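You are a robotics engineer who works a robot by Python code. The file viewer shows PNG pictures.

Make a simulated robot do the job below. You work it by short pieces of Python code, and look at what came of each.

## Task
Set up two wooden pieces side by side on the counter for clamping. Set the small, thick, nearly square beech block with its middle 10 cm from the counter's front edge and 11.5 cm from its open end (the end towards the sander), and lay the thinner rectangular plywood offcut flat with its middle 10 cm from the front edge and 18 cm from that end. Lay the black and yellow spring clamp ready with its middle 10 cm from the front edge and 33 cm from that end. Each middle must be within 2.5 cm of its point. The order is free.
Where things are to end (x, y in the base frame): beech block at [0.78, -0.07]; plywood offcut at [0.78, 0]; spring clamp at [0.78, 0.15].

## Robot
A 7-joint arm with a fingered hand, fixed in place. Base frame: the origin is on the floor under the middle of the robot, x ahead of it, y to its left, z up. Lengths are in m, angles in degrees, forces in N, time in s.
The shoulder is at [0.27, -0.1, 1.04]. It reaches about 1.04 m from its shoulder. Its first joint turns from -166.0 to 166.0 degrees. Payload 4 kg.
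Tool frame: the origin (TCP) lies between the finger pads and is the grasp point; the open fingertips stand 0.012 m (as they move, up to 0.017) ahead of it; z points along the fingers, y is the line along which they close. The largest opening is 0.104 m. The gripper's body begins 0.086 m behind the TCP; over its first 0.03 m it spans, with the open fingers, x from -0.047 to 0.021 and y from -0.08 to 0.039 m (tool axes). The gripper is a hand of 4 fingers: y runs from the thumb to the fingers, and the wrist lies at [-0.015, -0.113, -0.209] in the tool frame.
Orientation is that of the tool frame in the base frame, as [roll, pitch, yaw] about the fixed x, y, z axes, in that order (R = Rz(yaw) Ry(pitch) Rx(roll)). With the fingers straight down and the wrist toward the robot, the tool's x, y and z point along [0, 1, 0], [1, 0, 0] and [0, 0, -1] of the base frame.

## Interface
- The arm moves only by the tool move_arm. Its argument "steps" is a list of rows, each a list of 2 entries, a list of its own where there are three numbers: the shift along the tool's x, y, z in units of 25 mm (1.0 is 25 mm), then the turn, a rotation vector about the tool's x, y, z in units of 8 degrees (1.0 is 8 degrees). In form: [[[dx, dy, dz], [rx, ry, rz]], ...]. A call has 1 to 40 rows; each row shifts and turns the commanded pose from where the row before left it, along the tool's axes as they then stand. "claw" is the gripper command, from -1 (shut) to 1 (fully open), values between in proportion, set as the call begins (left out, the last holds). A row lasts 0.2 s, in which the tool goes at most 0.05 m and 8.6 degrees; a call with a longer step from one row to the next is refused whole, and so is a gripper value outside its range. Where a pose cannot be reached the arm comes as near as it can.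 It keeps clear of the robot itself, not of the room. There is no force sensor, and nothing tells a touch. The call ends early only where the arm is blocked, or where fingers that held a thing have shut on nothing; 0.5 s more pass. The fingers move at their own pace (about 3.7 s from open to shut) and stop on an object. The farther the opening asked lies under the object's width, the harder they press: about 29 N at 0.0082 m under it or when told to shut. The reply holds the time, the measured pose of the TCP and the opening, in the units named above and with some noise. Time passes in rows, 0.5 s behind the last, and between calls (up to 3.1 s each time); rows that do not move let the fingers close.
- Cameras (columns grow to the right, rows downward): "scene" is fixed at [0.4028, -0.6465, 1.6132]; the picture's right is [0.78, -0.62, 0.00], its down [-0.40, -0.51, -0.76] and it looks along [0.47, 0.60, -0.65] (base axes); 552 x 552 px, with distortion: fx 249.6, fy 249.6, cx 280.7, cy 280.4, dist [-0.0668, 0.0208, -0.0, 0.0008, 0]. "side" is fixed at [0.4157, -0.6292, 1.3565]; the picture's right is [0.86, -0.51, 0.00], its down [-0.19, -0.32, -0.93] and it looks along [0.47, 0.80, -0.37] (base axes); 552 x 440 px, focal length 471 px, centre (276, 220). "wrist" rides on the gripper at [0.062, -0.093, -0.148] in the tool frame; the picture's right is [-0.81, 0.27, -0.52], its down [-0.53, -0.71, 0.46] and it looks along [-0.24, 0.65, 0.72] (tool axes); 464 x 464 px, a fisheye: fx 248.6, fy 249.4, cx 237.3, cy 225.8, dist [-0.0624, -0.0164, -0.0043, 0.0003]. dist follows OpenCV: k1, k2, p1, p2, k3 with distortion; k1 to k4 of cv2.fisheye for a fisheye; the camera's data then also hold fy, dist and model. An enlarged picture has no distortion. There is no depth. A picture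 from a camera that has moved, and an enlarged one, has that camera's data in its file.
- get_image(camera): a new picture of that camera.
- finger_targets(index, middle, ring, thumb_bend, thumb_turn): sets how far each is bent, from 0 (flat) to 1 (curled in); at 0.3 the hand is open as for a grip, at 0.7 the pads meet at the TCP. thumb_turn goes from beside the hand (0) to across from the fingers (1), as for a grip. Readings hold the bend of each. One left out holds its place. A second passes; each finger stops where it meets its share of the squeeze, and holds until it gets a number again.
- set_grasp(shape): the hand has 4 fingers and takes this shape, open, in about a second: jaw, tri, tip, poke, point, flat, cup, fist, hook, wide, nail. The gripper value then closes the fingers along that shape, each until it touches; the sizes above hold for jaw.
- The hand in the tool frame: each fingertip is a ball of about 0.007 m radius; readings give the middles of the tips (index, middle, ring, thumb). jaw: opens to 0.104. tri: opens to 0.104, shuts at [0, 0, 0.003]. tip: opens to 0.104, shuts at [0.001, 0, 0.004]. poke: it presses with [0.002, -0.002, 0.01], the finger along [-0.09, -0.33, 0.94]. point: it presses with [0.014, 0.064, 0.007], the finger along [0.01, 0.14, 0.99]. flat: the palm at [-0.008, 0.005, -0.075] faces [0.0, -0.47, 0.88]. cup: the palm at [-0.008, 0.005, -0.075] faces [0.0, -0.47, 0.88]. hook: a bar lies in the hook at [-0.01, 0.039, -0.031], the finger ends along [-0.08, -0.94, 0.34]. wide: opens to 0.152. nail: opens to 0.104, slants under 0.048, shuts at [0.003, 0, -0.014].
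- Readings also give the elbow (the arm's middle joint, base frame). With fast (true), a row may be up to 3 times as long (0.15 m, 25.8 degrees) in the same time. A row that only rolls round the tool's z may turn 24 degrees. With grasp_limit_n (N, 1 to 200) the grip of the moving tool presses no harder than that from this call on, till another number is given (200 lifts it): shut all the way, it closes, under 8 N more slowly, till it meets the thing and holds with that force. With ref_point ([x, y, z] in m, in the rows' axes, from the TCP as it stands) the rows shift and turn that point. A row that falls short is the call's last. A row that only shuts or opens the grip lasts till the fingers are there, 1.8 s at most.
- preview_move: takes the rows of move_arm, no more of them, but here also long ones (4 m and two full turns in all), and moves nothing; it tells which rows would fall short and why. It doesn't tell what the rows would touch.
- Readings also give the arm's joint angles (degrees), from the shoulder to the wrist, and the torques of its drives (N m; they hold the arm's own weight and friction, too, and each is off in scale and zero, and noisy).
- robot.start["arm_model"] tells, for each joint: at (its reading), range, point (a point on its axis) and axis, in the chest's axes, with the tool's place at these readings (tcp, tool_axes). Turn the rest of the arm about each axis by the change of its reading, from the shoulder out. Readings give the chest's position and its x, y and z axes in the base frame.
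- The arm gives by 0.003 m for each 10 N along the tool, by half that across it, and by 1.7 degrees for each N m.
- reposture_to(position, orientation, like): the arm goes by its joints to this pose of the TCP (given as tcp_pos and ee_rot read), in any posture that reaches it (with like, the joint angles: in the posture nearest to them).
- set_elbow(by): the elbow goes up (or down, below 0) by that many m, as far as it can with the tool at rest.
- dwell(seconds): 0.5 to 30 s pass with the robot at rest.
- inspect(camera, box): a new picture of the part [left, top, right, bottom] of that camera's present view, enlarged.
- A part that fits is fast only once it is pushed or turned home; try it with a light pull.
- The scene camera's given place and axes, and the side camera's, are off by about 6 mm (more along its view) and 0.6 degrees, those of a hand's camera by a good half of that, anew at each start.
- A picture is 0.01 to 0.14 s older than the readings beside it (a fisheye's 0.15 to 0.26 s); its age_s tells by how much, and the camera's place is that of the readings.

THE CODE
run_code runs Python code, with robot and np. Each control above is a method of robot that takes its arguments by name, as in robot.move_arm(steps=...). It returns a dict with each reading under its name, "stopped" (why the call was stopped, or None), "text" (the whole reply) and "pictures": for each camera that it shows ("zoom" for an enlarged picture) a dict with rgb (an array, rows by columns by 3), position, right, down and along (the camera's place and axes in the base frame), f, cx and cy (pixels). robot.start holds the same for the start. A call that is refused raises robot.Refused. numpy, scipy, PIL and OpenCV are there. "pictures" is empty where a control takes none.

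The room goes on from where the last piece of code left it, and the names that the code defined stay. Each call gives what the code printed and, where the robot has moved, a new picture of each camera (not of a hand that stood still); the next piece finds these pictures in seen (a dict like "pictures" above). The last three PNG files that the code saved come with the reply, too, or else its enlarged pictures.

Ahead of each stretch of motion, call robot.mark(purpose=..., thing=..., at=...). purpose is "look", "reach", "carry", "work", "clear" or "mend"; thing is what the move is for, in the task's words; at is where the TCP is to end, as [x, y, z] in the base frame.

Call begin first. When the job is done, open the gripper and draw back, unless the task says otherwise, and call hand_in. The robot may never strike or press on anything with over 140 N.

Request:
begin()

```text
The code runs in /workdir/runs/start0.
time_s: 0.0
tcp_pos: [0.4792, 0.1767, 1.1042]
ee_rot: [-179.9, 0.0, 90.2]
grip_width: 0.1037
shape: jaw
bend: [0.3, 0.3, 0.3, 0.3, 0.97]
fingertips: [[0.0059, 0.0587, 0.0032], [-0.0114, 0.0592, 0.0044], [-0.0287, 0.0586, 0.0001], [0.0003, -0.0586, 0.0022]]
joint angles: [-57.8, -15.2, 10.3, 133.4, -40.1, 53.7, 90.3]
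joint torques: [-0.01, -3.95, -0.18, -8.27, -0.58, -0.14, 0.02]
elbow: [0.222, -0.162, 1.4604]
chest position: [0.2717, -0.0001, 1.0386]
chest axes: [[1.0, 0.0, -0.0013], [0.0, 1.0, 0.0005], [0.0013, -0.0005, 1.0]]
at 0 s; pictures: scene, wrist, side
```

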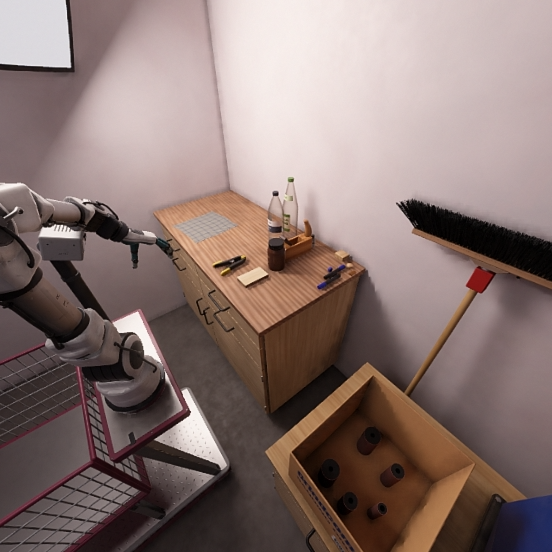

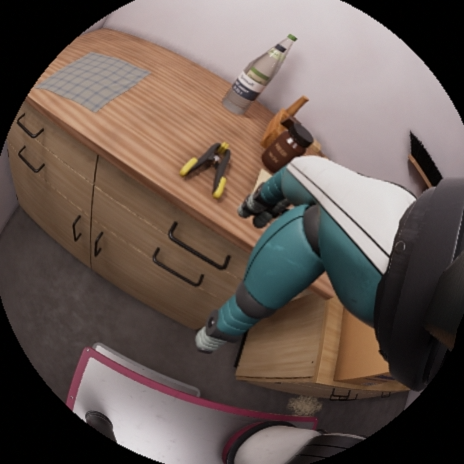

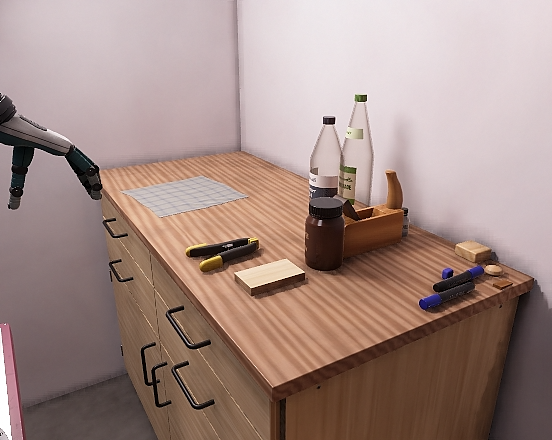

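```python
print(robot.start.keys())
print(robot.start['arm_model'])
for k,v in robot.start['pictures'].items():
    print(k,{a:b for a,b in v.items() if a!='rgb'})
from PIL import Image
z1=robot.inspect(camera='side',box=[410,220,540,330])
z2=robot.inspect(camera='side',box=[175,205,325,325])
z3=robot.inspect(camera='scene',box=[305,235,375,305])
for z in (z1,z2,z3):
    print({a:b for a,b in z['pictures']['zoom'].items() if a!='rgb'}, z['pictures']['zoom']['rgb'].shape)
```

```text
dict_keys(['stopped', 'text', 'time_s', 'tcp_pos', 'ee_rot', 'grip_width', 'shape', 'bend', 'fingertips', 'joint angles', 'joint torques', 'elbow', 'chest position', 'chest axes', 'pictures', 'arm_model'])
{'at': [-57.82, -15.2, 10.28, 133.38, -40.14, 53.65, 90.28], 'range': [[-164.0, 164.0], [-84.0, 118.0], [-147.0, 147.0], [2.0, 147.0], [-164.0, 164.0], [-115.0, 115.0], [-172.0, 172.0]], 'point': [[-0.0012, -0.0995, -0.1429], [-0.0013, -0.0995, 0.0011], [-0.0193, -0.1276, 0.1238], [-0.0469, -0.1573, 0.4206], [0.0014, -0.0421, 0.3985], [0.092, 0.1638, 0.277], [0.1342, 0.1637, 0.2212]], 'axis': [[0.0013, -0.0005, -1.0], [-0.8464, 0.5325, -0.0014], [-0.1408, -0.2214, 0.965], [-0.9245, 0.3782, -0.0481], [0.3542, 0.8053, -0.4754], [-0.7977, -0.0051, -0.6031], [0.6031, -0.0003, -0.7977]], 'slides': [False, False, False, False, False, False, False], 'tcp': [0.2058, 0.1787, 0.0679], 'tool_axes': [[-0.0001, 1.0, -0.0004], [1.0, 0.0001, 0.0016], [0.0016, -0.0004, -1.0]]}
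scene {'position': array([ 0.4028, -0.6465,  1.6132]), 'right': array([ 0.7837, -0.6211,  0.    ]), 'down': array([-0.4042, -0.51  , -0.7593]), 'along': array([ 0.4716,  0.5951, -0.6507]), 'f': 249.6, 'cx': 280.7, 'cy': 280.4, 'fy': 249.6, 'dist': array([-0.0668,  0.0208, -0.    ,  0.0008,  0.    ]), 'model': 'radial', 'age_s': 0.035}
wrist {'position': array([0.3861, 0.2404, 1.2531]), 'right': array([ 0.2757, -0.8109,  0.5161]), 'down': array([-0.7141, -0.5322, -0.4546]), 'along': array([ 0.6433, -0.2432, -0.7259]), 'f': 248.6, 'cx': 237.3, 'cy': 225.8, 'fy': 249.4, 'dist': array([-0.0624, -0.0164, -0.0043,  0.0003]), 'model': 'fisheye', 'age_s': 0.19}
side {'position': array([ 0.4157, -0.6292,  1.3565]), 'right': array([ 0.8601, -0.5101,  0.    ]), 'down': array([-0.1889, -0.3186, -0.9289]), 'along': array([ 0.4738,  0.7989, -0.3704]), 'f': 471.3, 'cx': 276.0, 'cy': 220.0, 'age_s': 0.028}
{'position': array([ 0.4157, -0.6292,  1.3565]), 'right': array([ 0.8601, -0.5101,  0.    ]), 'down': array([-0.1889, -0.3186, -0.9289]), 'along': array([ 0.4738,  0.7989, -0.3704]), 'f': 1885.0, 'cx': -520.0, 'cy': 0.0, 'age_s': 0.028} (440, 552, 3)
{'position': array([ 0.4157, -0.6292,  1.3565]), 'right': array([ 0.8601, -0.5101,  0.    ]), 'down': array([-0.1889, -0.3186, -0.9289]), 'along': array([ 0.4738,  0.7989, -0.3704]), 'f': 1728.0, 'cx': 371.3, 'cy': 55.0, 'age_s': 0.028} (440, 552, 3)
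{'position': array([ 0.4028, -0.6465,  1.6132]), 'right': array([ 0.7837, -0.6211,  0.    ]), 'down': array([-0.4042, -0.51  , -0.7593]), 'along': array([ 0.4716,  0.5951, -0.6507]), 'f': 1939.9, 'cx': -188.8, 'cy': 357.7, 'age_s': 0.035} (552, 552, 3)
at 0 s; pictures: 002_zoom.png, 003_zoom.png, 004_zoom.png
```

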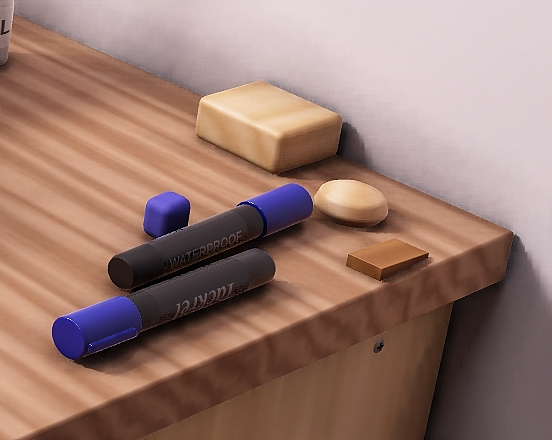

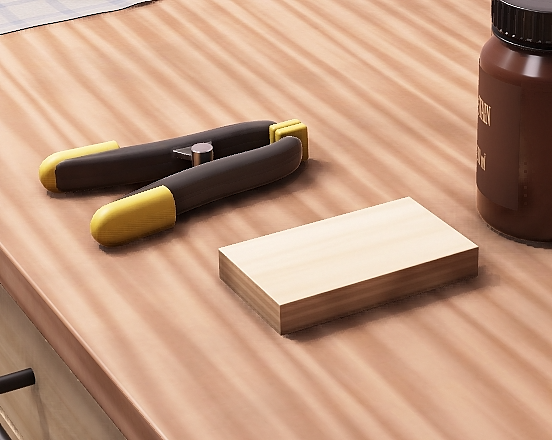

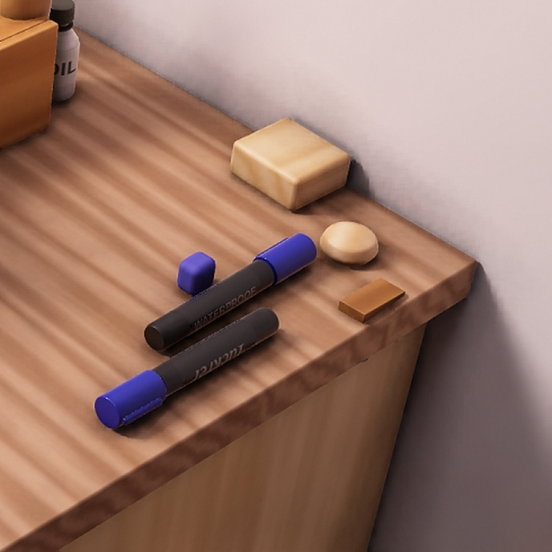

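```python
import cv2
Z={}
Z['side_block']=z1['pictures']['zoom'];Z['side_ply']=z2['pictures']['zoom'];Z['scene_block']=z3['pictures']['zoom']
Z['scene_ply']=robot.inspect(camera='scene',box=[205,230,295,320])['pictures']['zoom']
Z['wrist_clamp']=robot.inspect(camera='wrist',box=[165,110,295,240])['pictures']['zoom']
Z['scene_all']=robot.inspect(camera='scene',box=[200,170,380,350])['pictures']['zoom']
for k in ['scene_ply','wrist_clamp','scene_all']:
    print({a:b for a,b in Z[k].items() if a!='rgb'})
```

```text
{'position': array([ 0.4028, -0.6465,  1.6132]), 'right': array([ 0.7837, -0.6211,  0.    ]), 'down': array([-0.4042, -0.51  , -0.7593]), 'along': array([ 0.4716,  0.5951, -0.6507]), 'f': 1517.7, 'cx': 464.6, 'cy': 309.0, 'age_s': 0.035}
{'position': array([0.3861, 0.2404, 1.2531]), 'right': array([ 0.2757, -0.8109,  0.5161]), 'down': array([-0.7141, -0.5322, -0.4546]), 'along': array([ 0.6433, -0.2432, -0.7259]), 'f': 781.5, 'cx': 259.6, 'cy': 416.4, 'age_s': 0.19}
{'position': array([ 0.4028, -0.6465,  1.6132]), 'right': array([ 0.7837, -0.6211,  0.    ]), 'down': array([-0.4042, -0.51  , -0.7593]), 'along': array([ 0.4716,  0.5951, -0.6507]), 'f': 749.9, 'cx': 247.3, 'cy': 339.3, 'age_s': 0.035}
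at 0 s; pictures: 005_zoom.png, 006_zoom.png, 007_zoom.png
```

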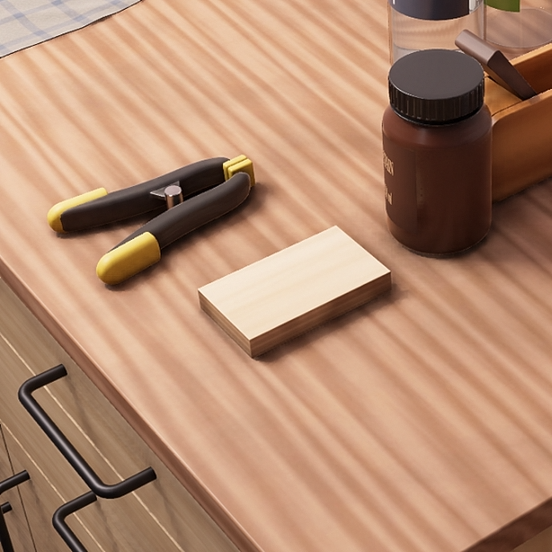

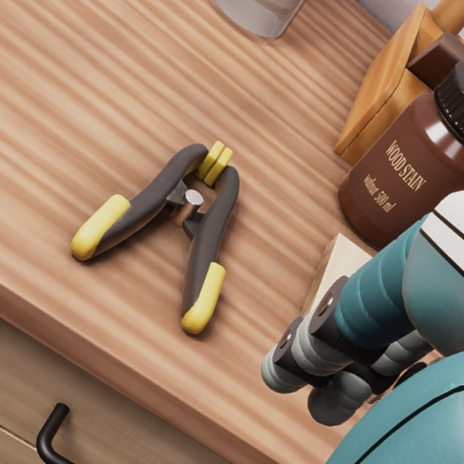

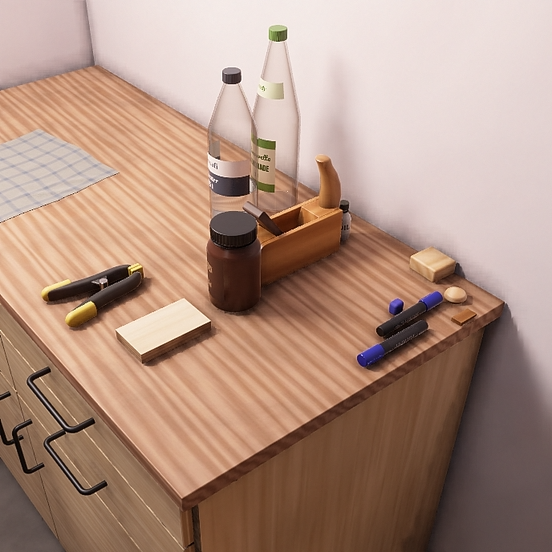

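```python
np.set_printoptions(precision=4,suppress=True)
def ray(c,u,v):
    fx=c['f'];fy=c.get('fy',fx)
    K=np.array([[fx,0,c['cx']],[0,fy,c['cy']],[0,0,1.]])
    p=np.array([[[u,v]]],float)
    if c.get('model')=='fisheye':
        x,y=cv2.fisheye.undistortPoints(p,K,np.array(c['dist'],float))[0,0]
    elif 'dist' in c and c['dist'] is not None:
        x,y=cv2.undistortPoints(p,K,np.array(c['dist'],float))[0,0]
    else:
        x=(u-c['cx'])/fx;y=(v-c['cy'])/fy
    d=x*np.array(c['right'])+y*np.array(c['down'])+np.array(c['along'])
    return np.array(c['position']),d/np.linalg.norm(d)
def tri(*obs):
    A=np.zeros((3,3));b=np.zeros(3);rs=[ray(*o) for o in obs]
    for p,d in rs:
        M=np.eye(3)-np.outer(d,d);A+=M;b+=M@p
    X=np.linalg.solve(A,b)
    return X,[round(float(np.linalg.norm(np.cross(X-p,d))),4) for p,d in rs]
def onz(c,u,v,z):
    p,d=ray(c,u,v);return p+d*(z-p[2])/d[2]
def proj(c,X):
    X=np.atleast_2d(X)-c['position']
    P=np.stack([X@c['right'],X@c['down'],X@c['along']],1)
    fx=c['f'];fy=c.get('fy',fx)
    K=np.array([[fx,0,c['cx']],[0,fy,c['cy']],[0,0,1.]])
    if c.get('model')=='fisheye':
        return cv2.fisheye.projectPoints(P[None],np.zeros(3),np.zeros(3),K,np.array(c['dist'],float))[0][0]
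    d=np.array(c['dist'],float) if 'dist' in c else np.zeros(5)
    return cv2.projectPoints(P,np.zeros(3),np.zeros(3),K,d)[0][:,0]
S=robot.start['pictures']
sp,cp,wc=Z['side_ply'],Z['scene_ply'],Z['wrist_clamp']
print('ply')
for a,b in [((219,248),(198,289)),((409,196),(336,225)),((479,246),(391,271)),((280,305),(250,341)),((281,335),(251,358))]:
    print(tri((sp,*a),(cp,*b)))
print('ply far corner 3',tri((sp,409,196),(cp,336,225),(wc,339,233)))
print('pin',tri((sp,202,147),(cp,173,189),(wc,194,197)),tri((sp,202,147),(cp,173,189)))
print('counter corner',tri((S['side'],273,388),(Z['scene_all'],182,498)))
print('counter far corner',tri((Z['side_block'],514,232),(Z['scene_block'],476,261)))
print('block')
sb,cb=Z['side_block'],Z['scene_block']
for a,b in [((199,98),(233,142)),((264,80),(287,117)),((342,115),(351,154)),((279,137),(296,181)),((277,175),(294,211))]:
    print(tri((sb,*a),(cb,*b)))
```

```text
ply
(array([0.7763, 0.1401, 0.9048]), [0.0017, 0.0017])
(array([0.8987, 0.1397, 0.9058]), [0.0012, 0.0012])
(array([0.8999, 0.0694, 0.9047]), [0.0006, 0.0006])
(array([0.7761, 0.0687, 0.9043]), [0.0013, 0.0013])
(array([0.7789, 0.0746, 0.8825]), [0.0009, 0.0009])
ply far corner 3 (array([0.8871, 0.1219, 0.9175]), [0.0013, 0.0039, 0.0026])
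pin (array([0.8089, 0.2282, 0.9251]), [0.0025, 0.0045, 0.0023]) (array([0.8192, 0.2496, 0.9126]), [0.0024, 0.0024])
counter corner (array([ 0.695 , -0.1492,  0.8676]), [0.0002, 0.0002])
counter far corner (array([ 1.2965, -0.1691,  0.8933]), [0.0016, 0.0016])
block
(array([ 1.2487, -0.0106,  0.9161]), [0.0004, 0.0004])
(array([ 1.2938, -0.0165,  0.9192]), [0.0012, 0.0012])
(array([ 1.2954, -0.067 ,  0.9173]), [0.0005, 0.0005])
(array([ 1.2522, -0.0608,  0.9121]), [0.0007, 0.0007])
(array([ 1.253 , -0.0631,  0.89  ]), [0.0006, 0.0006])
at 0 s; pictures: none, as the robot has not moved
```

```python
Z['side_hand']=robot.inspect(camera='side',box=[0,120,120,220])['pictures']['zoom']
Z['scene_hand']=robot.inspect(camera='scene',box=[115,205,195,285])['pictures']['zoom']
Z['wrist_hand']=robot.inspect(camera='wrist',box=[165,170,355,360])['pictures']['zoom']
```

```text
at 0 s; pictures: 008_zoom.png, 009_zoom.png, 010_zoom.png
```

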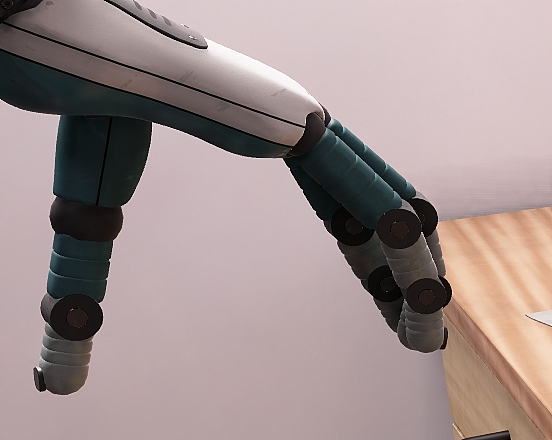

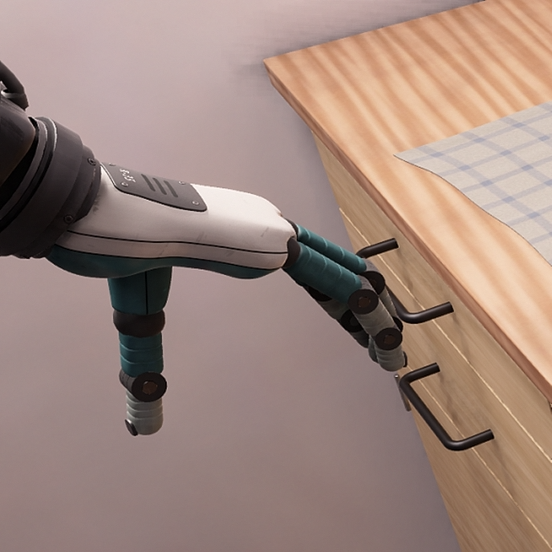

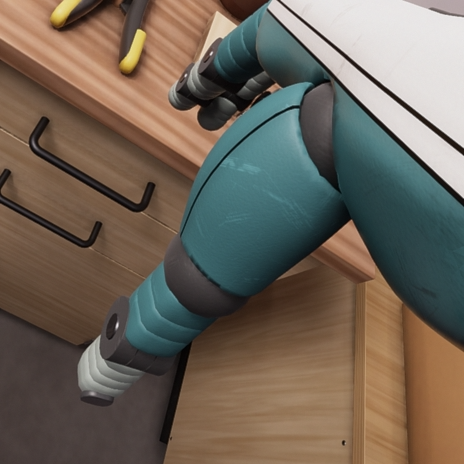

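```python
Z['side_cloth']=robot.inspect(camera='side',box=[90,130,260,270])['pictures']['zoom']
Z['scene_cloth']=robot.inspect(camera='scene',box=[145,175,245,275])['pictures']['zoom']
Z['wrist_cloth']=robot.inspect(camera='wrist',box=[10,20,170,180])['pictures']['zoom']
```

```text
at 0 s; pictures: 011_zoom.png, 012_zoom.png, 013_zoom.png
```

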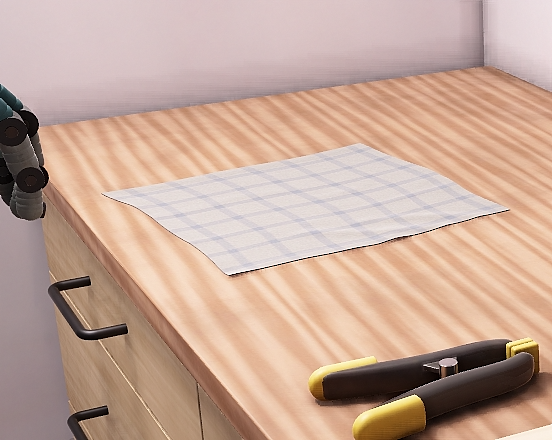

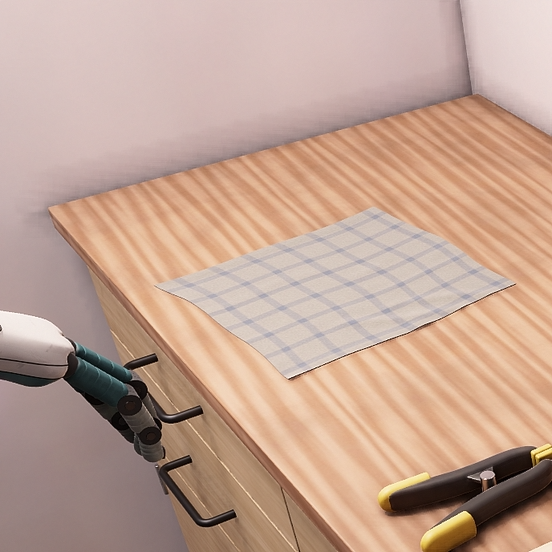

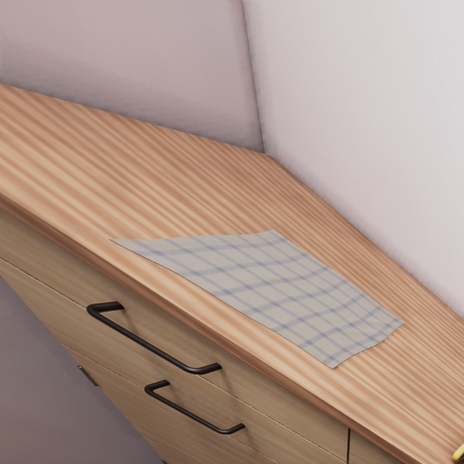

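```python
Z['side_bot']=robot.inspect(camera='side',box=[270,85,440,280])['pictures']['zoom']
Z['scene_bot']=robot.inspect(camera='scene',box=[235,170,340,275])['pictures']['zoom']
Z['wrist_bot']=robot.inspect(camera='wrist',box=[190,25,350,185])['pictures']['zoom']
```

```text
at 0 s; pictures: 014_zoom.png, 015_zoom.png, 016_zoom.png
```

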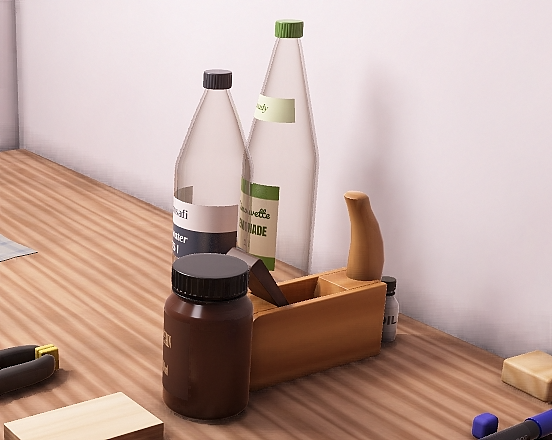

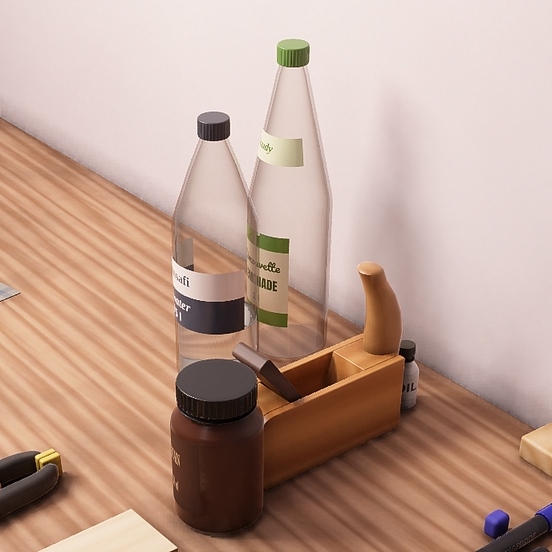

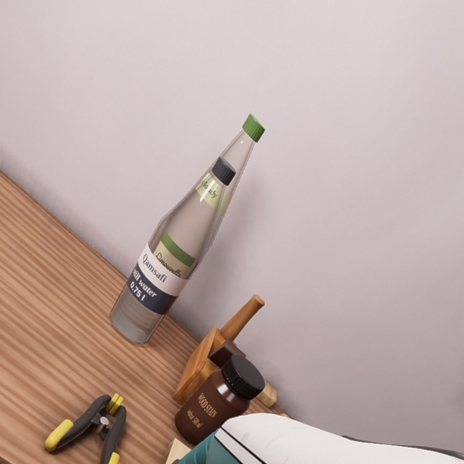

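```python
Z['side_cor']=robot.inspect(camera='side',box=[160,280,340,424])['pictures']['zoom']
Z['scene_cor']=robot.inspect(camera='scene',box=[190,265,290,365])['pictures']['zoom']
Z['wrist_cor']=robot.inspect(camera='wrist',box=[290,250,370,330])['pictures']['zoom']
```

```text
at 0 s; pictures: 017_zoom.png, 018_zoom.png, 019_zoom.png
```

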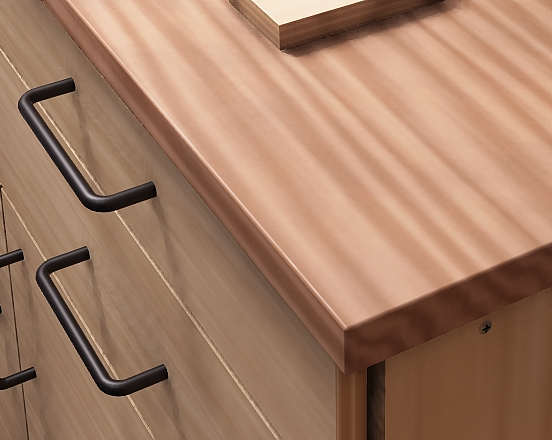

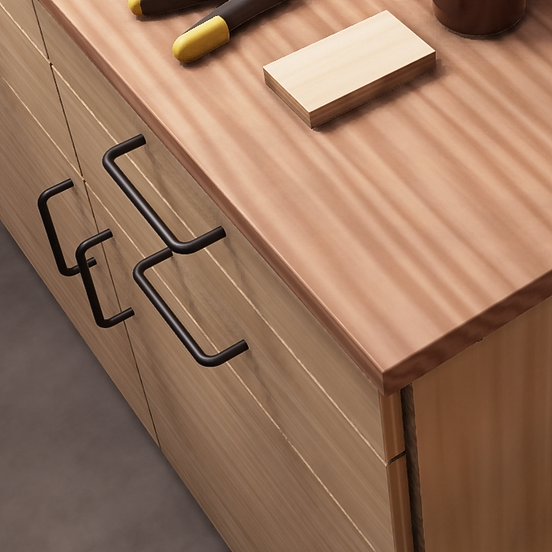

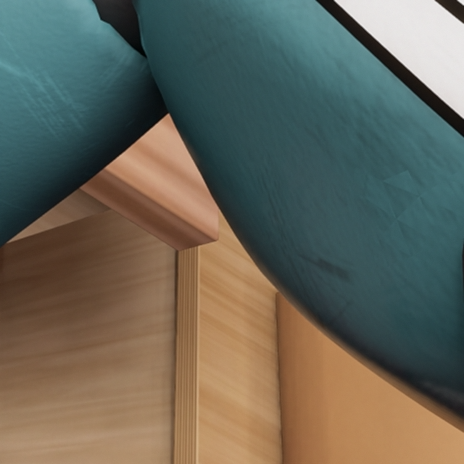

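```python
from scipy.spatial.transform import Rotation as Rot
from scipy.optimize import least_squares
def RofE(e): return Rot.from_euler('xyz',e,degrees=True).as_matrix()
st=robot.start
R0=RofE(st['ee_rot']);p0=np.array(st['tcp_pos'])
tips0=p0+np.array(st['fingertips'])@R0.T
def corr(c,d):
    # d: 3 translation (cam axes), 3 rotation (cam axes)
    Rc=np.stack([c['right'],c['down'],c['along']],1)
    R2=Rc@Rot.from_rotvec(d[3:]).as_matrix()
    o=dict(c);o['position']=np.array(c['position'])+Rc@d[:3];o['right'],o['down'],o['along']=R2.T
    return o
PTS={
'clA':[('side_cloth',101,194),('scene_cloth',153,285),('wrist_cloth',109,239)],
'clB':[('side_cloth',229,275),('scene_cloth',288,378),('wrist_cloth',333,368)],
'clC':[('side_cloth',510,209),('scene_cloth',515,283),('wrist_cloth',404,322)],
'clD':[('side_cloth',360,143),('scene_cloth',374,207),('wrist_cloth',274,230)],
'BL':[('side_cloth',485,67),('scene_cloth',474,94),('wrist_cloth',266,154)],
'FL':[('scene_cloth',48,208),('scene_hand',264,59)],
'FR':[('side_cor',345,329),('scene_cor',383,374),('wrist_cor',219,241)],
'FRb':[('side_cor',345,374),('scene_cor',385,396),('wrist_cor',177,250)],
'BR':[('side_block',514,232),('scene_block',476,261)],
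'gcap':[('side_bot',289,29),('scene_bot',293,53),('wrist_bot',254,128)],
'bcap':[('side_bot',217.5,79),('scene_bot',213.5,126),('wrist_bot',224,171)],
'pin':[('side_ply',202,147),('scene_ply',173,189),('wrist_clamp',194,197)],
'p1':[('side_ply',219,248),('scene_ply',198,289)],
'p2':[('side_ply',409,196),('scene_ply',336,225),('wrist_clamp',339,233)],
'p3':[('side_ply',479,246),('scene_ply',391,271)],
'p4':[('side_ply',280,305),('scene_ply',250,341)],
'p4b':[('side_ply',281,335),('scene_ply',251,358)],
'h1':[('side_cor',73,85),('scene_cor',143,139),('wrist_hand',45,120)],
'h2':[('side_cor',154,189),('scene_cor',223,231),('wrist_hand',151,185)],
'h4':[('side_cor',165,372),('scene_cor',246,345),('wrist_hand',98,224)],
'thumb':[('side_hand',65,373),('scene_hand',146,417)],
'ring':[('side_hand',424,333),('scene_hand',391,357)],
'b1':[('side_block',199,98),('scene_block',233,142)],
'b2':[('side_block',264,80),('scene_block',287,117)],
'b3':[('side_block',342,115),('scene_block',351,154)],
'b4':[('side_block',279,137),('scene_block',296,181)],
'b4b':[('side_block',277,175),('scene_block',294,211)],
'jar':[('side_bot',210,265),('scene_bot',216,379)],
'horn':[('side_bot',354,194),('scene_bot',369,267),('wrist_bot',259,299)],
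}
cams=['side','scene','wrist']
def BA(PTS,extra=None,verbose=True):
    names=list(PTS)
    X0=[]
    for n in names:
        if n=='FL': X0.append(onz(Z['scene_cloth'],48,208,0.9))
        else: X0.append(tri(*[(Z[k],u,v) for k,u,v in PTS[n]])[0])
    def unpack(x):
        return {c:x[6*i:6*i+6] for i,c in enumerate(cams)},x[18],dict(zip(names,x[19:].reshape(-1,3)))
    def res(x,show=False):
        D,H,X=unpack(x);r=[]
        for c in cams:
            s=0.55 if c=='wrist' else 1
            r+=list(D[c][:3]/(s*np.array([.004,.004,.006])))+list(D[c][3:]/(s*np.radians(.4)))
        CC={}
        for n in names:
            for k,u,v in PTS[n]:
                if k not in CC: CC[k]=corr(Z[k],D[k.split('_')[0]])
                e=proj(CC[k],X[n])[0]-[u,v]
                r+=list(e/(3 if n in('thumb','ring','BL','horn') or n[0] in 'hb' else 1.5))
                if show and np.abs(e).max()>2.5: print('  big',n,k,e)
        for n in ['BL','FL','FR','BR','p4b']: r.append((X[n][2]-H)/.001)
        for n in ['clA','clB','clC','clD','b4b']: r.append((X[n][2]-H-.001)/.002)
        r+=list((X['thumb']-tips0[3])/.002)+list((X['ring']-tips0[2])/.002)
        r+=list((X['FR']-X['FRb'])[:2]/.001)
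        r.append((X['FL']-X['FR'])@(X['BR']-X['FR'])/.002)
        if extra: r+=extra(X,H)
        return np.array(r)
    x0=np.r_[np.zeros(18),.9,np.ravel(X0)]
    s=least_squares(res,x0,x_scale=.01)
    D,H,X=unpack(s.x);res(s.x,True)
    C=np.linalg.inv(s.jac.T@s.jac);sd=np.sqrt(np.diag(C))
    if verbose:
        print('cost',s.cost,'H',H,sd[18])
        for c in cams: print(c,D[c][:3],np.degrees(D[c][3:]))
        for i,n in enumerate(names): print(n,X[n],sd[19+3*i:22+3*i])
    return D,H,X
D,H,X=BA(PTS)
```

```text
big BL wrist_cloth [ 2.6373 -0.1705]
cost 9.341071946402215 H 0.8990471774958382 0.0026584921475712423
side [-0.0012  0.0013  0.0062] [-0.0562  0.0923  0.0687]
scene [ 0.0039  0.0061 -0.002 ] [-0.0596 -0.2516 -0.184 ]
wrist [0.0001 0.0013 0.0009] [-0.1065  0.2835 -0.0986]
clA [0.7065 0.7954 0.8999] [0.0034 0.0076 0.0031]
clB [0.7444 0.5179 0.9009] [0.0029 0.0049 0.0028]
clC [1.0254 0.551  0.8997] [0.0045 0.0057 0.0031]
clD [0.9882 0.825  0.9002] [0.005  0.0078 0.0032]
BL [1.268  1.0804 0.8989] [0.0084 0.0116 0.0029]
FL [0.6745 1.0702 0.8991] [0.0039 0.0099 0.0028]
FR [ 0.6768 -0.1789  0.899 ] [0.002  0.0024 0.0025]
FRb [ 0.6772 -0.1782  0.8726] [0.002  0.0024 0.0026]
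BR [ 1.2795 -0.1774  0.8992] [0.0056 0.0034 0.0028]
gcap [1.1895 0.2727 1.2044] [0.0047 0.0038 0.0025]
bcap [1.0969 0.2727 1.1592] [0.0054 0.005  0.0031]
pin [0.806  0.2237 0.9239] [0.0024 0.0028 0.0024]
p1 [0.7634 0.1147 0.9184] [0.0034 0.006  0.0044]
p2 [0.8837 0.1176 0.9169] [0.0028 0.0027 0.0025]
p3 [0.8837 0.0472 0.9176] [0.0044 0.0056 0.0045]
p4 [0.7623 0.0437 0.9195] [0.0033 0.0054 0.0043]
p4b [0.7646 0.0486 0.8991] [0.0024 0.0031 0.0028]
h1 [0.6898 0.2189 0.8061] [0.0027 0.004  0.0038]
h2 [0.6903 0.0789 0.8068] [0.0026 0.0036 0.0038]
h4 [0.6903 0.079  0.6619] [0.0029 0.0041 0.0051]
thumb [0.4209 0.1776 1.1029] [0.0014 0.0019 0.0015]
ring [0.538  0.1491 1.1054] [0.0014 0.0019 0.0015]
b1 [ 1.231  -0.0227  0.9223] [0.0111 0.0082 0.0072]
b2 [ 1.2761 -0.028   0.9248] [0.0118 0.0082 0.0073]
b3 [ 1.2784 -0.0769  0.9225] [0.0117 0.0076 0.0072]
b4 [ 1.2348 -0.0717  0.9183] [0.0111 0.0076 0.0072]
b4b [ 1.231  -0.0771  0.8998] [0.0062 0.0041 0.0033]
jar [0.9574 0.0882 1.0356] [0.0056 0.0068 0.0044]
horn [1.151  0.1149 1.0656] [0.0061 0.0051 0.0037]
at 0 s; pictures: none, as the robot has not moved
```

```python
def extra(X,H):
    r=[(X['FR'][0]-.68)/.003,(X['FR'][1]+.1825)/.002]
    r+=list((X['p4']-X['p4b'])[:2]/.0005)+list((X['b4']-X['b4b'])[:2]/.001)
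    for n in ['p1','p2','p3']: r.append((X[n][2]-X['p4'][2])/.0003)
    for n in ['b1','b2','b3']: r.append((X[n][2]-X['b4'][2])/.001)
    return r
D,H,X=BA(PTS,extra)
ZC={k:corr(v,D[k.split('_')[0]]) for k,v in Z.items()}
def top(c,x0,x1,y0,y1,z,res=0.0005,grid=.02):
    xs=np.arange(x1,x0,-res);ys=np.arange(y1,y0,-res)
    G=np.stack(list(np.meshgrid(xs,ys,indexing='ij'))+[np.full((len(xs),len(ys)),z)],-1)
    uv=proj(c,G.reshape(-1,3)).reshape(len(xs),len(ys),2).astype(np.float32)
    im=cv2.remap(np.ascontiguousarray(c['rgb']),uv[...,0],uv[...,1],cv2.INTER_CUBIC)
    ov=im.copy()
    for x in np.arange(np.ceil(x0/grid)*grid,x1,grid):
        r=int(round((x1-x)/res));cv2.line(ov,(0,r),(im.shape[1],r),(0,255,255),1);cv2.putText(im,'%.2f'%x,(0,r),0,.35,(0,0,255));cv2.putText(ov,'%.2f'%x,(0,r),0,.35,(0,0,255))
    for y in np.arange(np.ceil(y0/grid)*grid,y1,grid):
        r=int(round((y1-y)/res));cv2.line(ov,(r,0),(r,im.shape[0]),(0,255,255),1);cv2.putText(im,'%.2f'%y,(r-14,10),0,.35,(0,0,255));cv2.putText(ov,'%.2f'%y,(r-14,10),0,.35,(0,0,255))
    return cv2.addWeighted(im,.7,ov,.3,0)
Image.fromarray(np.hstack([top(ZC[k],.70,.92,.02,.30,.914) for k in ['scene_ply','wrist_clamp']])).save('t1.png')
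Image.fromarray(np.hstack([top(ZC[k],1.06,1.30,-.2,.02,z,.0004) for k,z in [('scene_block',.9),('scene_block',.921)]])).save('t2.png')
```

```text
big BL wrist_cloth [ 2.6883 -0.3483]
cost 11.94223399117499 H 0.8993577700745425 0.002550350965348452
side [0.0001 0.0015 0.0039] [-0.0487  0.1121  0.0315]
scene [ 0.0052  0.0061 -0.0045] [-0.0705 -0.2173 -0.2102]
wrist [0.0007 0.0013 0.0009] [-0.1197  0.3585 -0.0993]
clA [0.7072 0.7941 0.9   ] [0.0033 0.0072 0.003 ]
clB [0.7452 0.5169 0.9009] [0.0027 0.0045 0.0027]
clC [1.0266 0.5498 0.8999] [0.0043 0.0053 0.003 ]
clD [0.9892 0.8238 0.9004] [0.0048 0.0073 0.0031]
BL [1.2691 1.0789 0.8992] [0.0081 0.0109 0.0028]
FL [0.6751 1.0684 0.8994] [0.0038 0.0095 0.0027]
FR [ 0.6776 -0.181   0.8992] [0.0016 0.0015 0.0024]
FRb [ 0.6779 -0.1803  0.8727] [0.0017 0.0016 0.0025]
BR [ 1.2814 -0.1794  0.8995] [0.005  0.0027 0.0027]
gcap [1.1911 0.2717 1.2051] [0.0044 0.0034 0.0024]
bcap [1.0984 0.2717 1.1597] [0.0052 0.0047 0.003 ]
pin [0.8071 0.2226 0.9239] [0.0022 0.0023 0.0023]
p1 [0.7653 0.1155 0.9169] [0.0021 0.0025 0.0024]
p2 [0.8849 0.1163 0.9169] [0.0025 0.0021 0.0024]
p3 [0.8855 0.0468 0.9169] [0.0026 0.0023 0.0024]
p4 [0.765  0.0458 0.9168] [0.002  0.0021 0.0024]
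p4b [0.765  0.0459 0.8997] [0.002  0.0021 0.0026]
h1 [0.6908 0.2177 0.8057] [0.0026 0.0037 0.0038]
h2 [0.6912 0.0775 0.8065] [0.0024 0.0033 0.0038]
h4 [0.6912 0.0774 0.6614] [0.0027 0.0038 0.005 ]
thumb [0.4211 0.1775 1.1026] [0.0013 0.0019 0.0014]
ring [0.5385 0.1489 1.1052] [0.0013 0.0019 0.0014]
b1 [ 1.2336 -0.0238  0.922 ] [0.006  0.0041 0.0035]
b2 [ 1.2828 -0.0263  0.9221] [0.0064 0.0042 0.0035]
b3 [ 1.2816 -0.0778  0.922 ] [0.0064 0.004  0.0035]
b4 [ 1.232  -0.0776  0.922 ] [0.0054 0.0034 0.0034]
b4b [ 1.2323 -0.0781  0.9001] [0.0053 0.0033 0.0031]
jar [0.959  0.0873 1.0356] [0.0054 0.0066 0.0044]
horn [1.1526 0.1135 1.0661] [0.0059 0.0048 0.0037]
at 0 s; pictures: t1.png, t2.png
```

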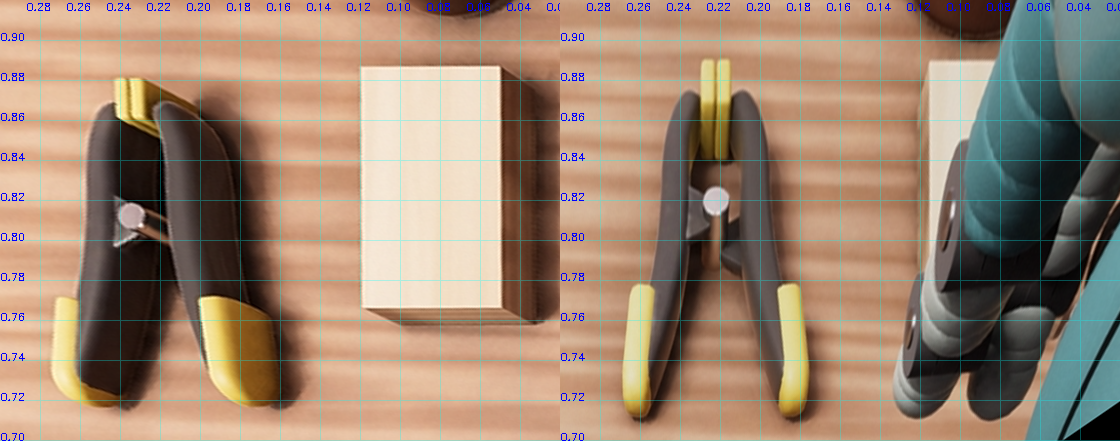

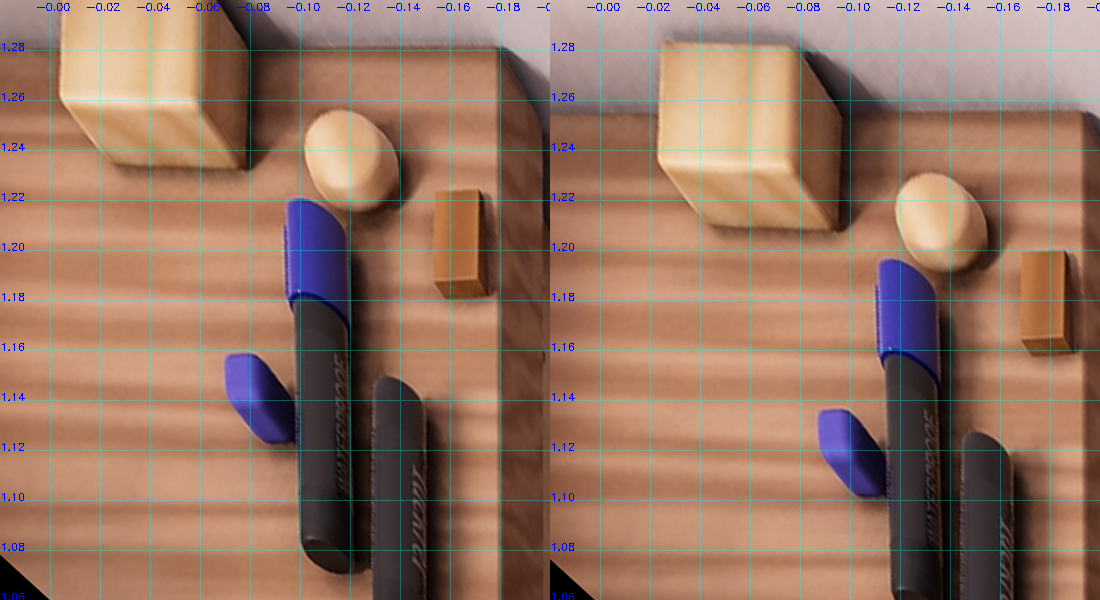

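```python
from scipy.spatial.transform import Slerp
from scipy.interpolate import CubicSpline, BSpline
def Rdown(yaw=0,tilt=0):
    # yaw: about base z from the start orientation; tilt: fingers swung ahead (towards tool y)
    B=np.array([[0,1,0],[1,0,0],[0,0,-1.]]).T
    return Rot.from_euler('z',yaw,degrees=True).as_matrix()@Rot.from_euler('y',-tilt,degrees=True).as_matrix()@B
rs=[robot.get_image(camera='side') for i in range(6)]
print(rs[0].keys())
if 'tcp_pos' in rs[0]:
    print(np.array([r['tcp_pos']+r['ee_rot'] if isinstance(r['tcp_pos'],list) else np.r_[r['tcp_pos'],r['ee_rot']] for r in rs]))
def rows_of(poses,p,R):
    rows=[]
    for q,Q in poses:
        rows.append([list(map(float,R.T@(q-p)/.025)),list(map(float,np.degrees(Rot.from_matrix(R.T@Q).as_rotvec())/8))])
        p,R=q,Q
    return rows
A=np.array
for name,poses in {
 'ply +90':[(A([.82,.081,.98]),Rdown(90)),(A([.82,.081,.918]),Rdown(90)),(A([.775,0,.918]),Rdown(90)),(A([.8,.222,.918]),Rdown(90))],
 'ply -90':[(A([.83,.081,.98]),Rdown(-90)),(A([.83,.081,.918]),Rdown(-90)),(A([.8,.222,.918]),Rdown(-90))],
 'block5':[(A([.8,-.045,1.0]),Rdown(0,5)),(A([1.19,-.045,.96]),Rdown(0,5)),(A([1.19,-.045,.925]),Rdown(0,5))],
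 'block8':[(A([.8,-.045,1.0]),Rdown(0,8)),(A([1.195,-.045,.96]),Rdown(0,8)),(A([1.195,-.045,.925]),Rdown(0,8))],
 }.items():
    print(name,robot.preview_move(steps=rows_of(poses,p0,R0))['text'])
```

```text
dict_keys(['stopped', 'text', 'taken', 'pictures'])
ply +90 every row is in reach
fingertips at the last pose, as now bent (base frame): [[0.793, 0.28, 0.918], [0.81, 0.281, 0.917], [0.827, 0.281, 0.921], [0.799, 0.163, 0.919]]
ply -90 every row is in reach
fingertips at the last pose, as now bent (base frame): [[0.805, 0.164, 0.918], [0.788, 0.163, 0.917], [0.771, 0.163, 0.921], [0.799, 0.281, 0.919]]
block5 every row is in reach
fingertips at the last pose, as now bent (base frame): [[1.246, -0.04, 0.931], [1.247, -0.057, 0.93], [1.246, -0.074, 0.934], [1.129, -0.046, 0.921]]
block8 every row is in reach
fingertips at the last pose, as now bent (base frame): [[1.251, -0.04, 0.934], [1.252, -0.057, 0.933], [1.251, -0.074, 0.937], [1.135, -0.046, 0.918]]
at 0 s; pictures: scene, wrist, side
```

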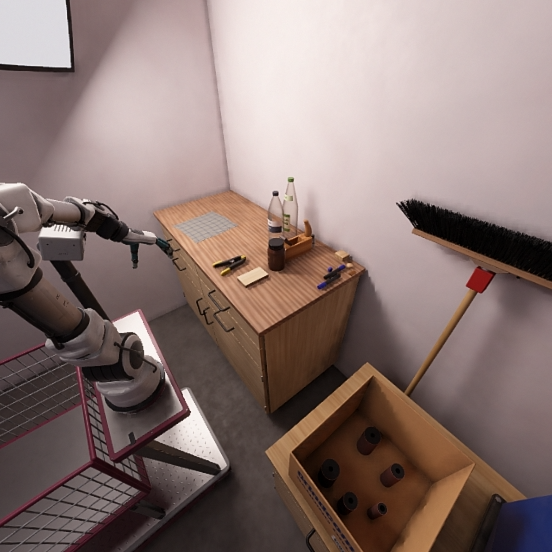

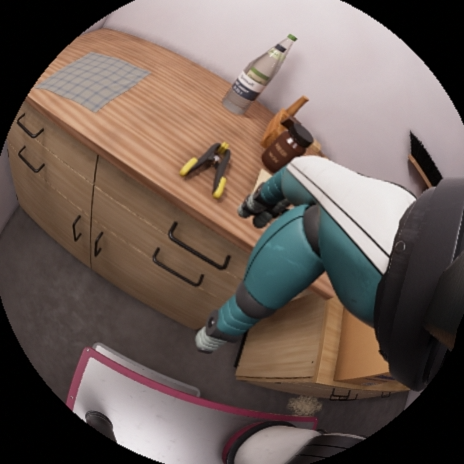

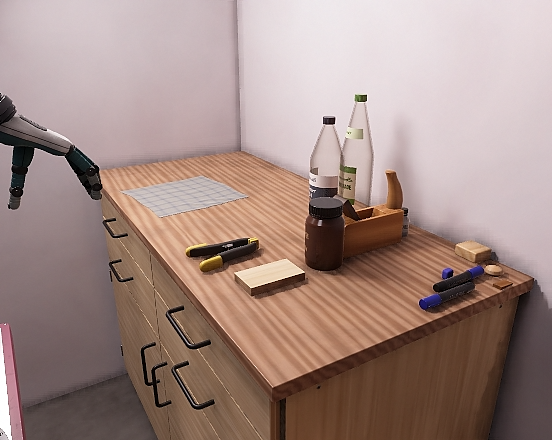

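```python
cmd={'p':p0.copy(),'R':Rdown(0)}
def plan(wps,R1=None,v=.03,w=7.0,blend=.03,rot=(0,1),nmin=2,start=None):
    """poses along a polyline with rounded corners, eased in and out; the turn is spread over part rot of the way"""
    p,R=start or (cmd['p'],cmd['R'])
    R1=R if R1 is None else R1
    P=[p]+[A(q,float) for q in wps];pts=[P[0]]
    for i in range(1,len(P)-1):
        a,b,c=P[i-1],P[i],P[i+1];la=np.linalg.norm(b-a);lc=np.linalg.norm(c-b)
        da=min(blend,la*(.7 if i==1 else .5));dc=min(blend,lc*(.7 if i==len(P)-2 else .5))
        s=b+(a-b)*da/la;e=b+(c-b)*dc/lc
        pts+=[(1-t)**2*s+2*t*(1-t)*b+t*t*e for t in np.linspace(0,1,20)]
    pts=A(pts+[P[-1]]);s=np.r_[0,np.cumsum(np.linalg.norm(np.diff(pts,axis=0),axis=1)+1e-12)];L=s[-1]
    rv=Rot.from_matrix(R.T@R1).as_rotvec()
    for n in range(nmin,41):
        t=np.linspace(0,1,n+1);u=t*t*(3-2*t)
        Q=np.stack([np.interp(u*L,s,pts[:,k]) for k in range(3)],1)
        a=np.clip((t-rot[0])/(rot[1]-rot[0]),0,1);a=.5*a+.5*a*a*(3-2*a)
        if np.diff(u).max()*L<=v and np.degrees(np.linalg.norm(rv))*np.diff(a).max()<=w: break
    return [(Q[i],R@Rot.from_rotvec(rv*a[i]).as_matrix()) for i in range(1,n+1)]
LOG=[]
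def report(r):
    LOG.append(r)
    R=RofE(r['ee_rot']);p=A(r['tcp_pos'])
    print('stopped',r['stopped'],'t',r['time_s'],'tcp',p,'err',p-cmd['p'],'roterr',np.degrees(Rot.from_matrix(R@cmd['R'].T).as_rotvec()).round(2),'grip',r['grip_width'])
    print(' bend',r['bend'],'q',r['joint angles'],'tau',r['joint torques'],'elbow',r['elbow'])
    print(' tips tool',A(r['fingertips']).tolist());print(' tips base',(p+A(r['fingertips'])@R.T).round(4).tolist())
def run(poses,**kw):
    r=robot.move_arm(steps=rows_of(poses,cmd['p'],cmd['R']),**kw)
    cmd['p'],cmd['R']=poses[-1][0].copy(),poses[-1][1].copy()
    report(r)
    if r['stopped']: print(r['text'])
    return r
def claw(wd): return float(np.clip(wd/.104*2-1,-1,1))
def hold(n): return [(cmd['p'],cmd['R'])]*n
robot.mark(purpose='reach',thing='plywood offcut',at=[.82,.081,.918])
ps=plan([[.78,.088,1.03],[.82,.081,.965]],Rdown(90),v=.04,w=8,blend=.06)
print(len(ps))
r=run(ps,claw=claw(.092))
```

```text
15
stopped None t 4.5 tcp [0.8192 0.0829 0.9668] err [-0.0008  0.0019  0.0018] roterr [ 0.1  0.1 -0. ] grip 0.0909
 bend [0.35, 0.34, 0.34, 0.36, 0.98] q [-143.1, -51.9, -109.8, 98.8, -17.9, 45.3, -61.8] tau [-0.11, 22.76, 9.27, -5.34, 0.58, -0.45, 0.04] elbow [0.5623, -0.2738, 1.2906]
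 tips tool [[0.0066, 0.0535, 0.0034], [-0.011, 0.0532, 0.0043], [-0.0271, 0.0541, -0.0001], [-0.0002, -0.054, 0.0031]]
 tips base [[0.8126, 0.1364, 0.9635], [0.8302, 0.1361, 0.9626], [0.8463, 0.137, 0.9669], [0.8194, 0.0289, 0.9636]]
at 4 s; pictures: scene, wrist, side
```

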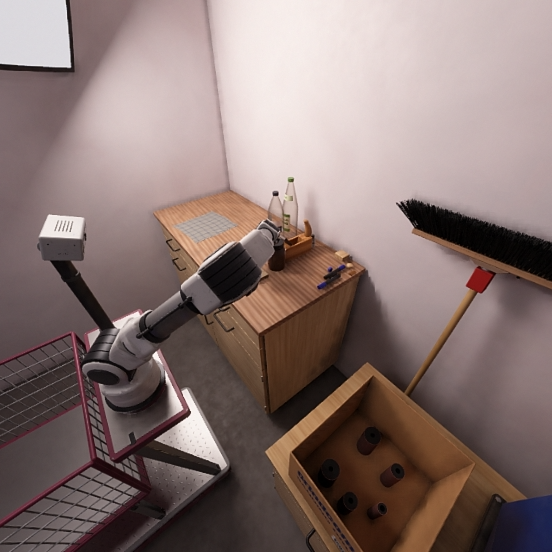

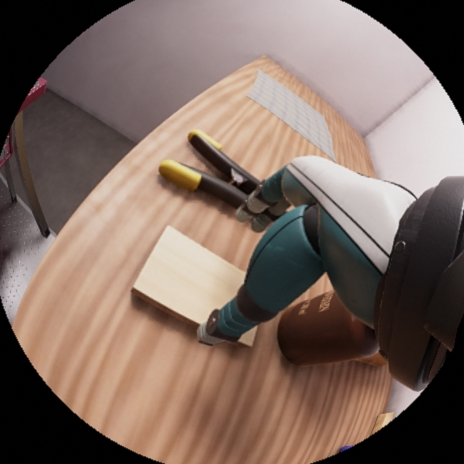

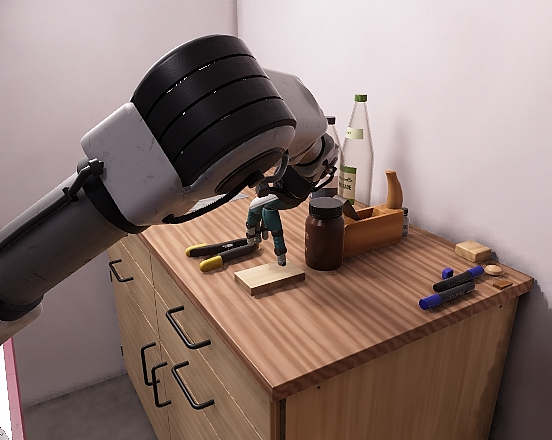

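```python
Z['wrist_p2']=robot.inspect(camera='wrist',box=[115,205,275,365])['pictures']['zoom']
Z['wrist_c2']=robot.inspect(camera='wrist',box=[145,45,345,245])['pictures']['zoom']
Z['side_h2']=robot.inspect(camera='side',box=[210,200,330,300])['pictures']['zoom']
for k in ['wrist_p2','wrist_c2']:
    c=corr(Z[k],D['wrist'])
    print(k,{n:proj(c,X[n])[0].round(1).tolist() for n in ['p1','p3','p4','p4b','pin','clA','clB','clC','FL']})
tips1=A(r['tcp_pos'])+A(r['fingertips'])@RofE(r['ee_rot']).T
print(proj(corr(Z['side_h2'],D['side']),tips1))
```

```text
wrist_p2 {'p1': [210.4, 62.1], 'p3': [406.7, 360.7], 'p4': [113.4, 217.0], 'p4b': [103.7, 228.8], 'pin': [371.7, -46.5], 'clA': [419.4, -370.7], 'clB': [388.8, -271.0], 'clC': [609.6, -99.0], 'FL': [440.2, -426.5]}
wrist_c2 {'p1': [100.9, 435.7], 'p3': [239.1, 646.0], 'p4': [32.6, 544.8], 'p4b': [25.7, 553.1], 'pin': [214.5, 359.2], 'clA': [248.0, 130.9], 'clB': [226.6, 201.1], 'clC': [382.0, 322.3], 'FL': [262.7, 91.6]}
[[189.8377 184.6768]
 [224.1796 178.6189]
 [253.7392 161.9331]
 [325.9754 273.4279]]
at 4 s; pictures: 033_zoom.png, 034_zoom.png, 035_zoom.png
```

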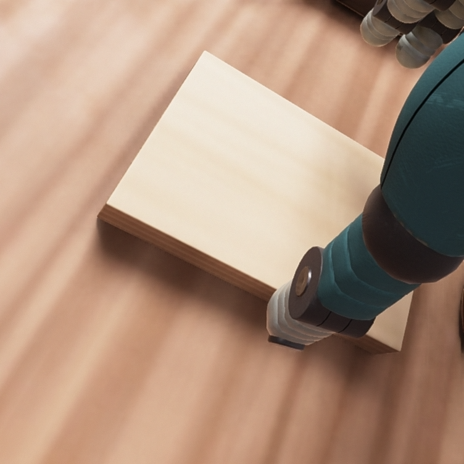

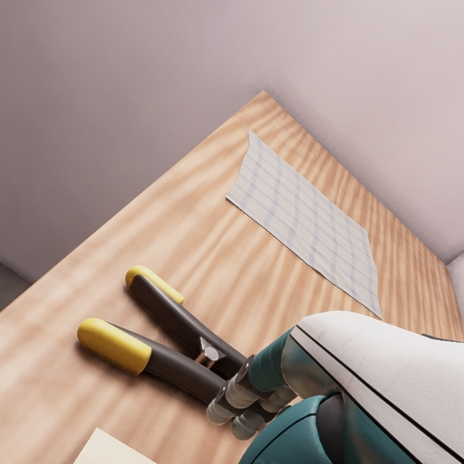

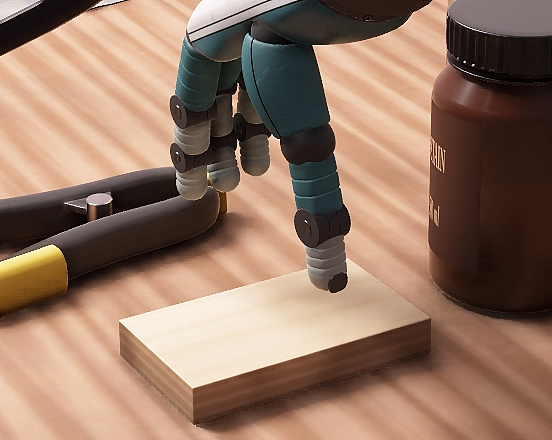

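```python
PTS['p1']+=[('wrist_p2',205,50),('side_h2',119,320)]
PTS['p4']+=[('wrist_p2',106,204),('side_h2',193,389)]
PTS['p4b']+=[('wrist_p2',97,217),('side_h2',194,424)]
PTS['p3']+=[('wrist_p2',401,351),('side_h2',431,318)]
PTS['pin']+=[('wrist_c2',211,354),('side_h2',99,199)]
PTS['clA']+=[('wrist_c2',248,128)];PTS['clB']+=[('wrist_c2',225,197)];PTS['clC']+=[('wrist_c2',381,319)];PTS['FL']+=[('wrist_c2',263,89)]
PTS['BL']+=[('wrist_c2',445,264)]
D,H,X=BA(PTS,extra)
```

```text
big BL wrist_cloth [ 2.6562 -0.5242]
cost 15.702050087726837 H 0.9007033186733897 0.001951295633739124
side [-0.001   0.0012  0.0066] [-0.0559 -0.0049  0.0584]
scene [ 0.0044  0.0058 -0.0012] [-0.0918 -0.35   -0.2036]
wrist [0.0013 0.0033 0.0008] [-0.0737  0.2754 -0.1801]
clA [0.7034 0.791  0.9017] [0.0018 0.0033 0.0023]
clB [0.7415 0.5149 0.9026] [0.0013 0.0025 0.0021]
clC [1.0215 0.5482 0.9014] [0.0024 0.0035 0.0024]
clD [0.9839 0.821  0.9018] [0.0029 0.0043 0.0026]
BL [1.2615 1.0753 0.9006] [0.0054 0.0074 0.0022]
FL [0.6714 1.0663 0.9008] [0.0024 0.0059 0.0022]
FR [ 0.6755 -0.1797  0.9004] [0.0011 0.0012 0.0019]
FRb [ 0.6758 -0.1788  0.874 ] [0.0011 0.0012 0.002 ]
BR [ 1.2755 -0.1775  0.9007] [0.0031 0.0022 0.0022]
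gcap [1.1863 0.2717 1.2045] [0.0028 0.0025 0.0022]
bcap [1.0939 0.2716 1.1594] [0.0041 0.0041 0.0029]
pin [0.8035 0.2222 0.9249] [0.0008 0.0011 0.0018]
p1 [0.7623 0.1163 0.9179] [0.0009 0.0011 0.0018]
p2 [0.8813 0.1166 0.9179] [0.0011 0.0011 0.0018]
p3 [0.8821 0.0473 0.9179] [0.0011 0.001  0.0018]
p4 [0.7622 0.0464 0.9179] [0.0009 0.0009 0.0018]
p4b [0.7622 0.0465 0.901 ] [0.0009 0.0009 0.0019]
h1 [0.6877 0.2172 0.8077] [0.002  0.0031 0.0034]
h2 [0.6885 0.0777 0.8084] [0.0019 0.0029 0.0033]
h4 [0.6883 0.0777 0.664 ] [0.0021 0.0034 0.0044]
thumb [0.42   0.1776 1.103 ] [0.0011 0.0019 0.0014]
ring [0.5371 0.1492 1.1055] [0.0011 0.0018 0.0014]
b1 [ 1.2278 -0.0228  0.9232] [0.0047 0.0037 0.0031]
b2 [ 1.2766 -0.0253  0.9233] [0.005  0.0038 0.0031]
b3 [ 1.2755 -0.0766  0.9232] [0.005  0.0036 0.0031]
b4 [ 1.2262 -0.0764  0.9232] [0.0038 0.0029 0.003 ]
b4b [ 1.2265 -0.0769  0.9014] [0.0038 0.0029 0.0027]
jar [0.9551 0.0876 1.0363] [0.0049 0.0063 0.0042]
horn [1.148  0.1143 1.0661] [0.0049 0.0044 0.0034]
at 4 s; pictures: none, as the robot has not moved
```

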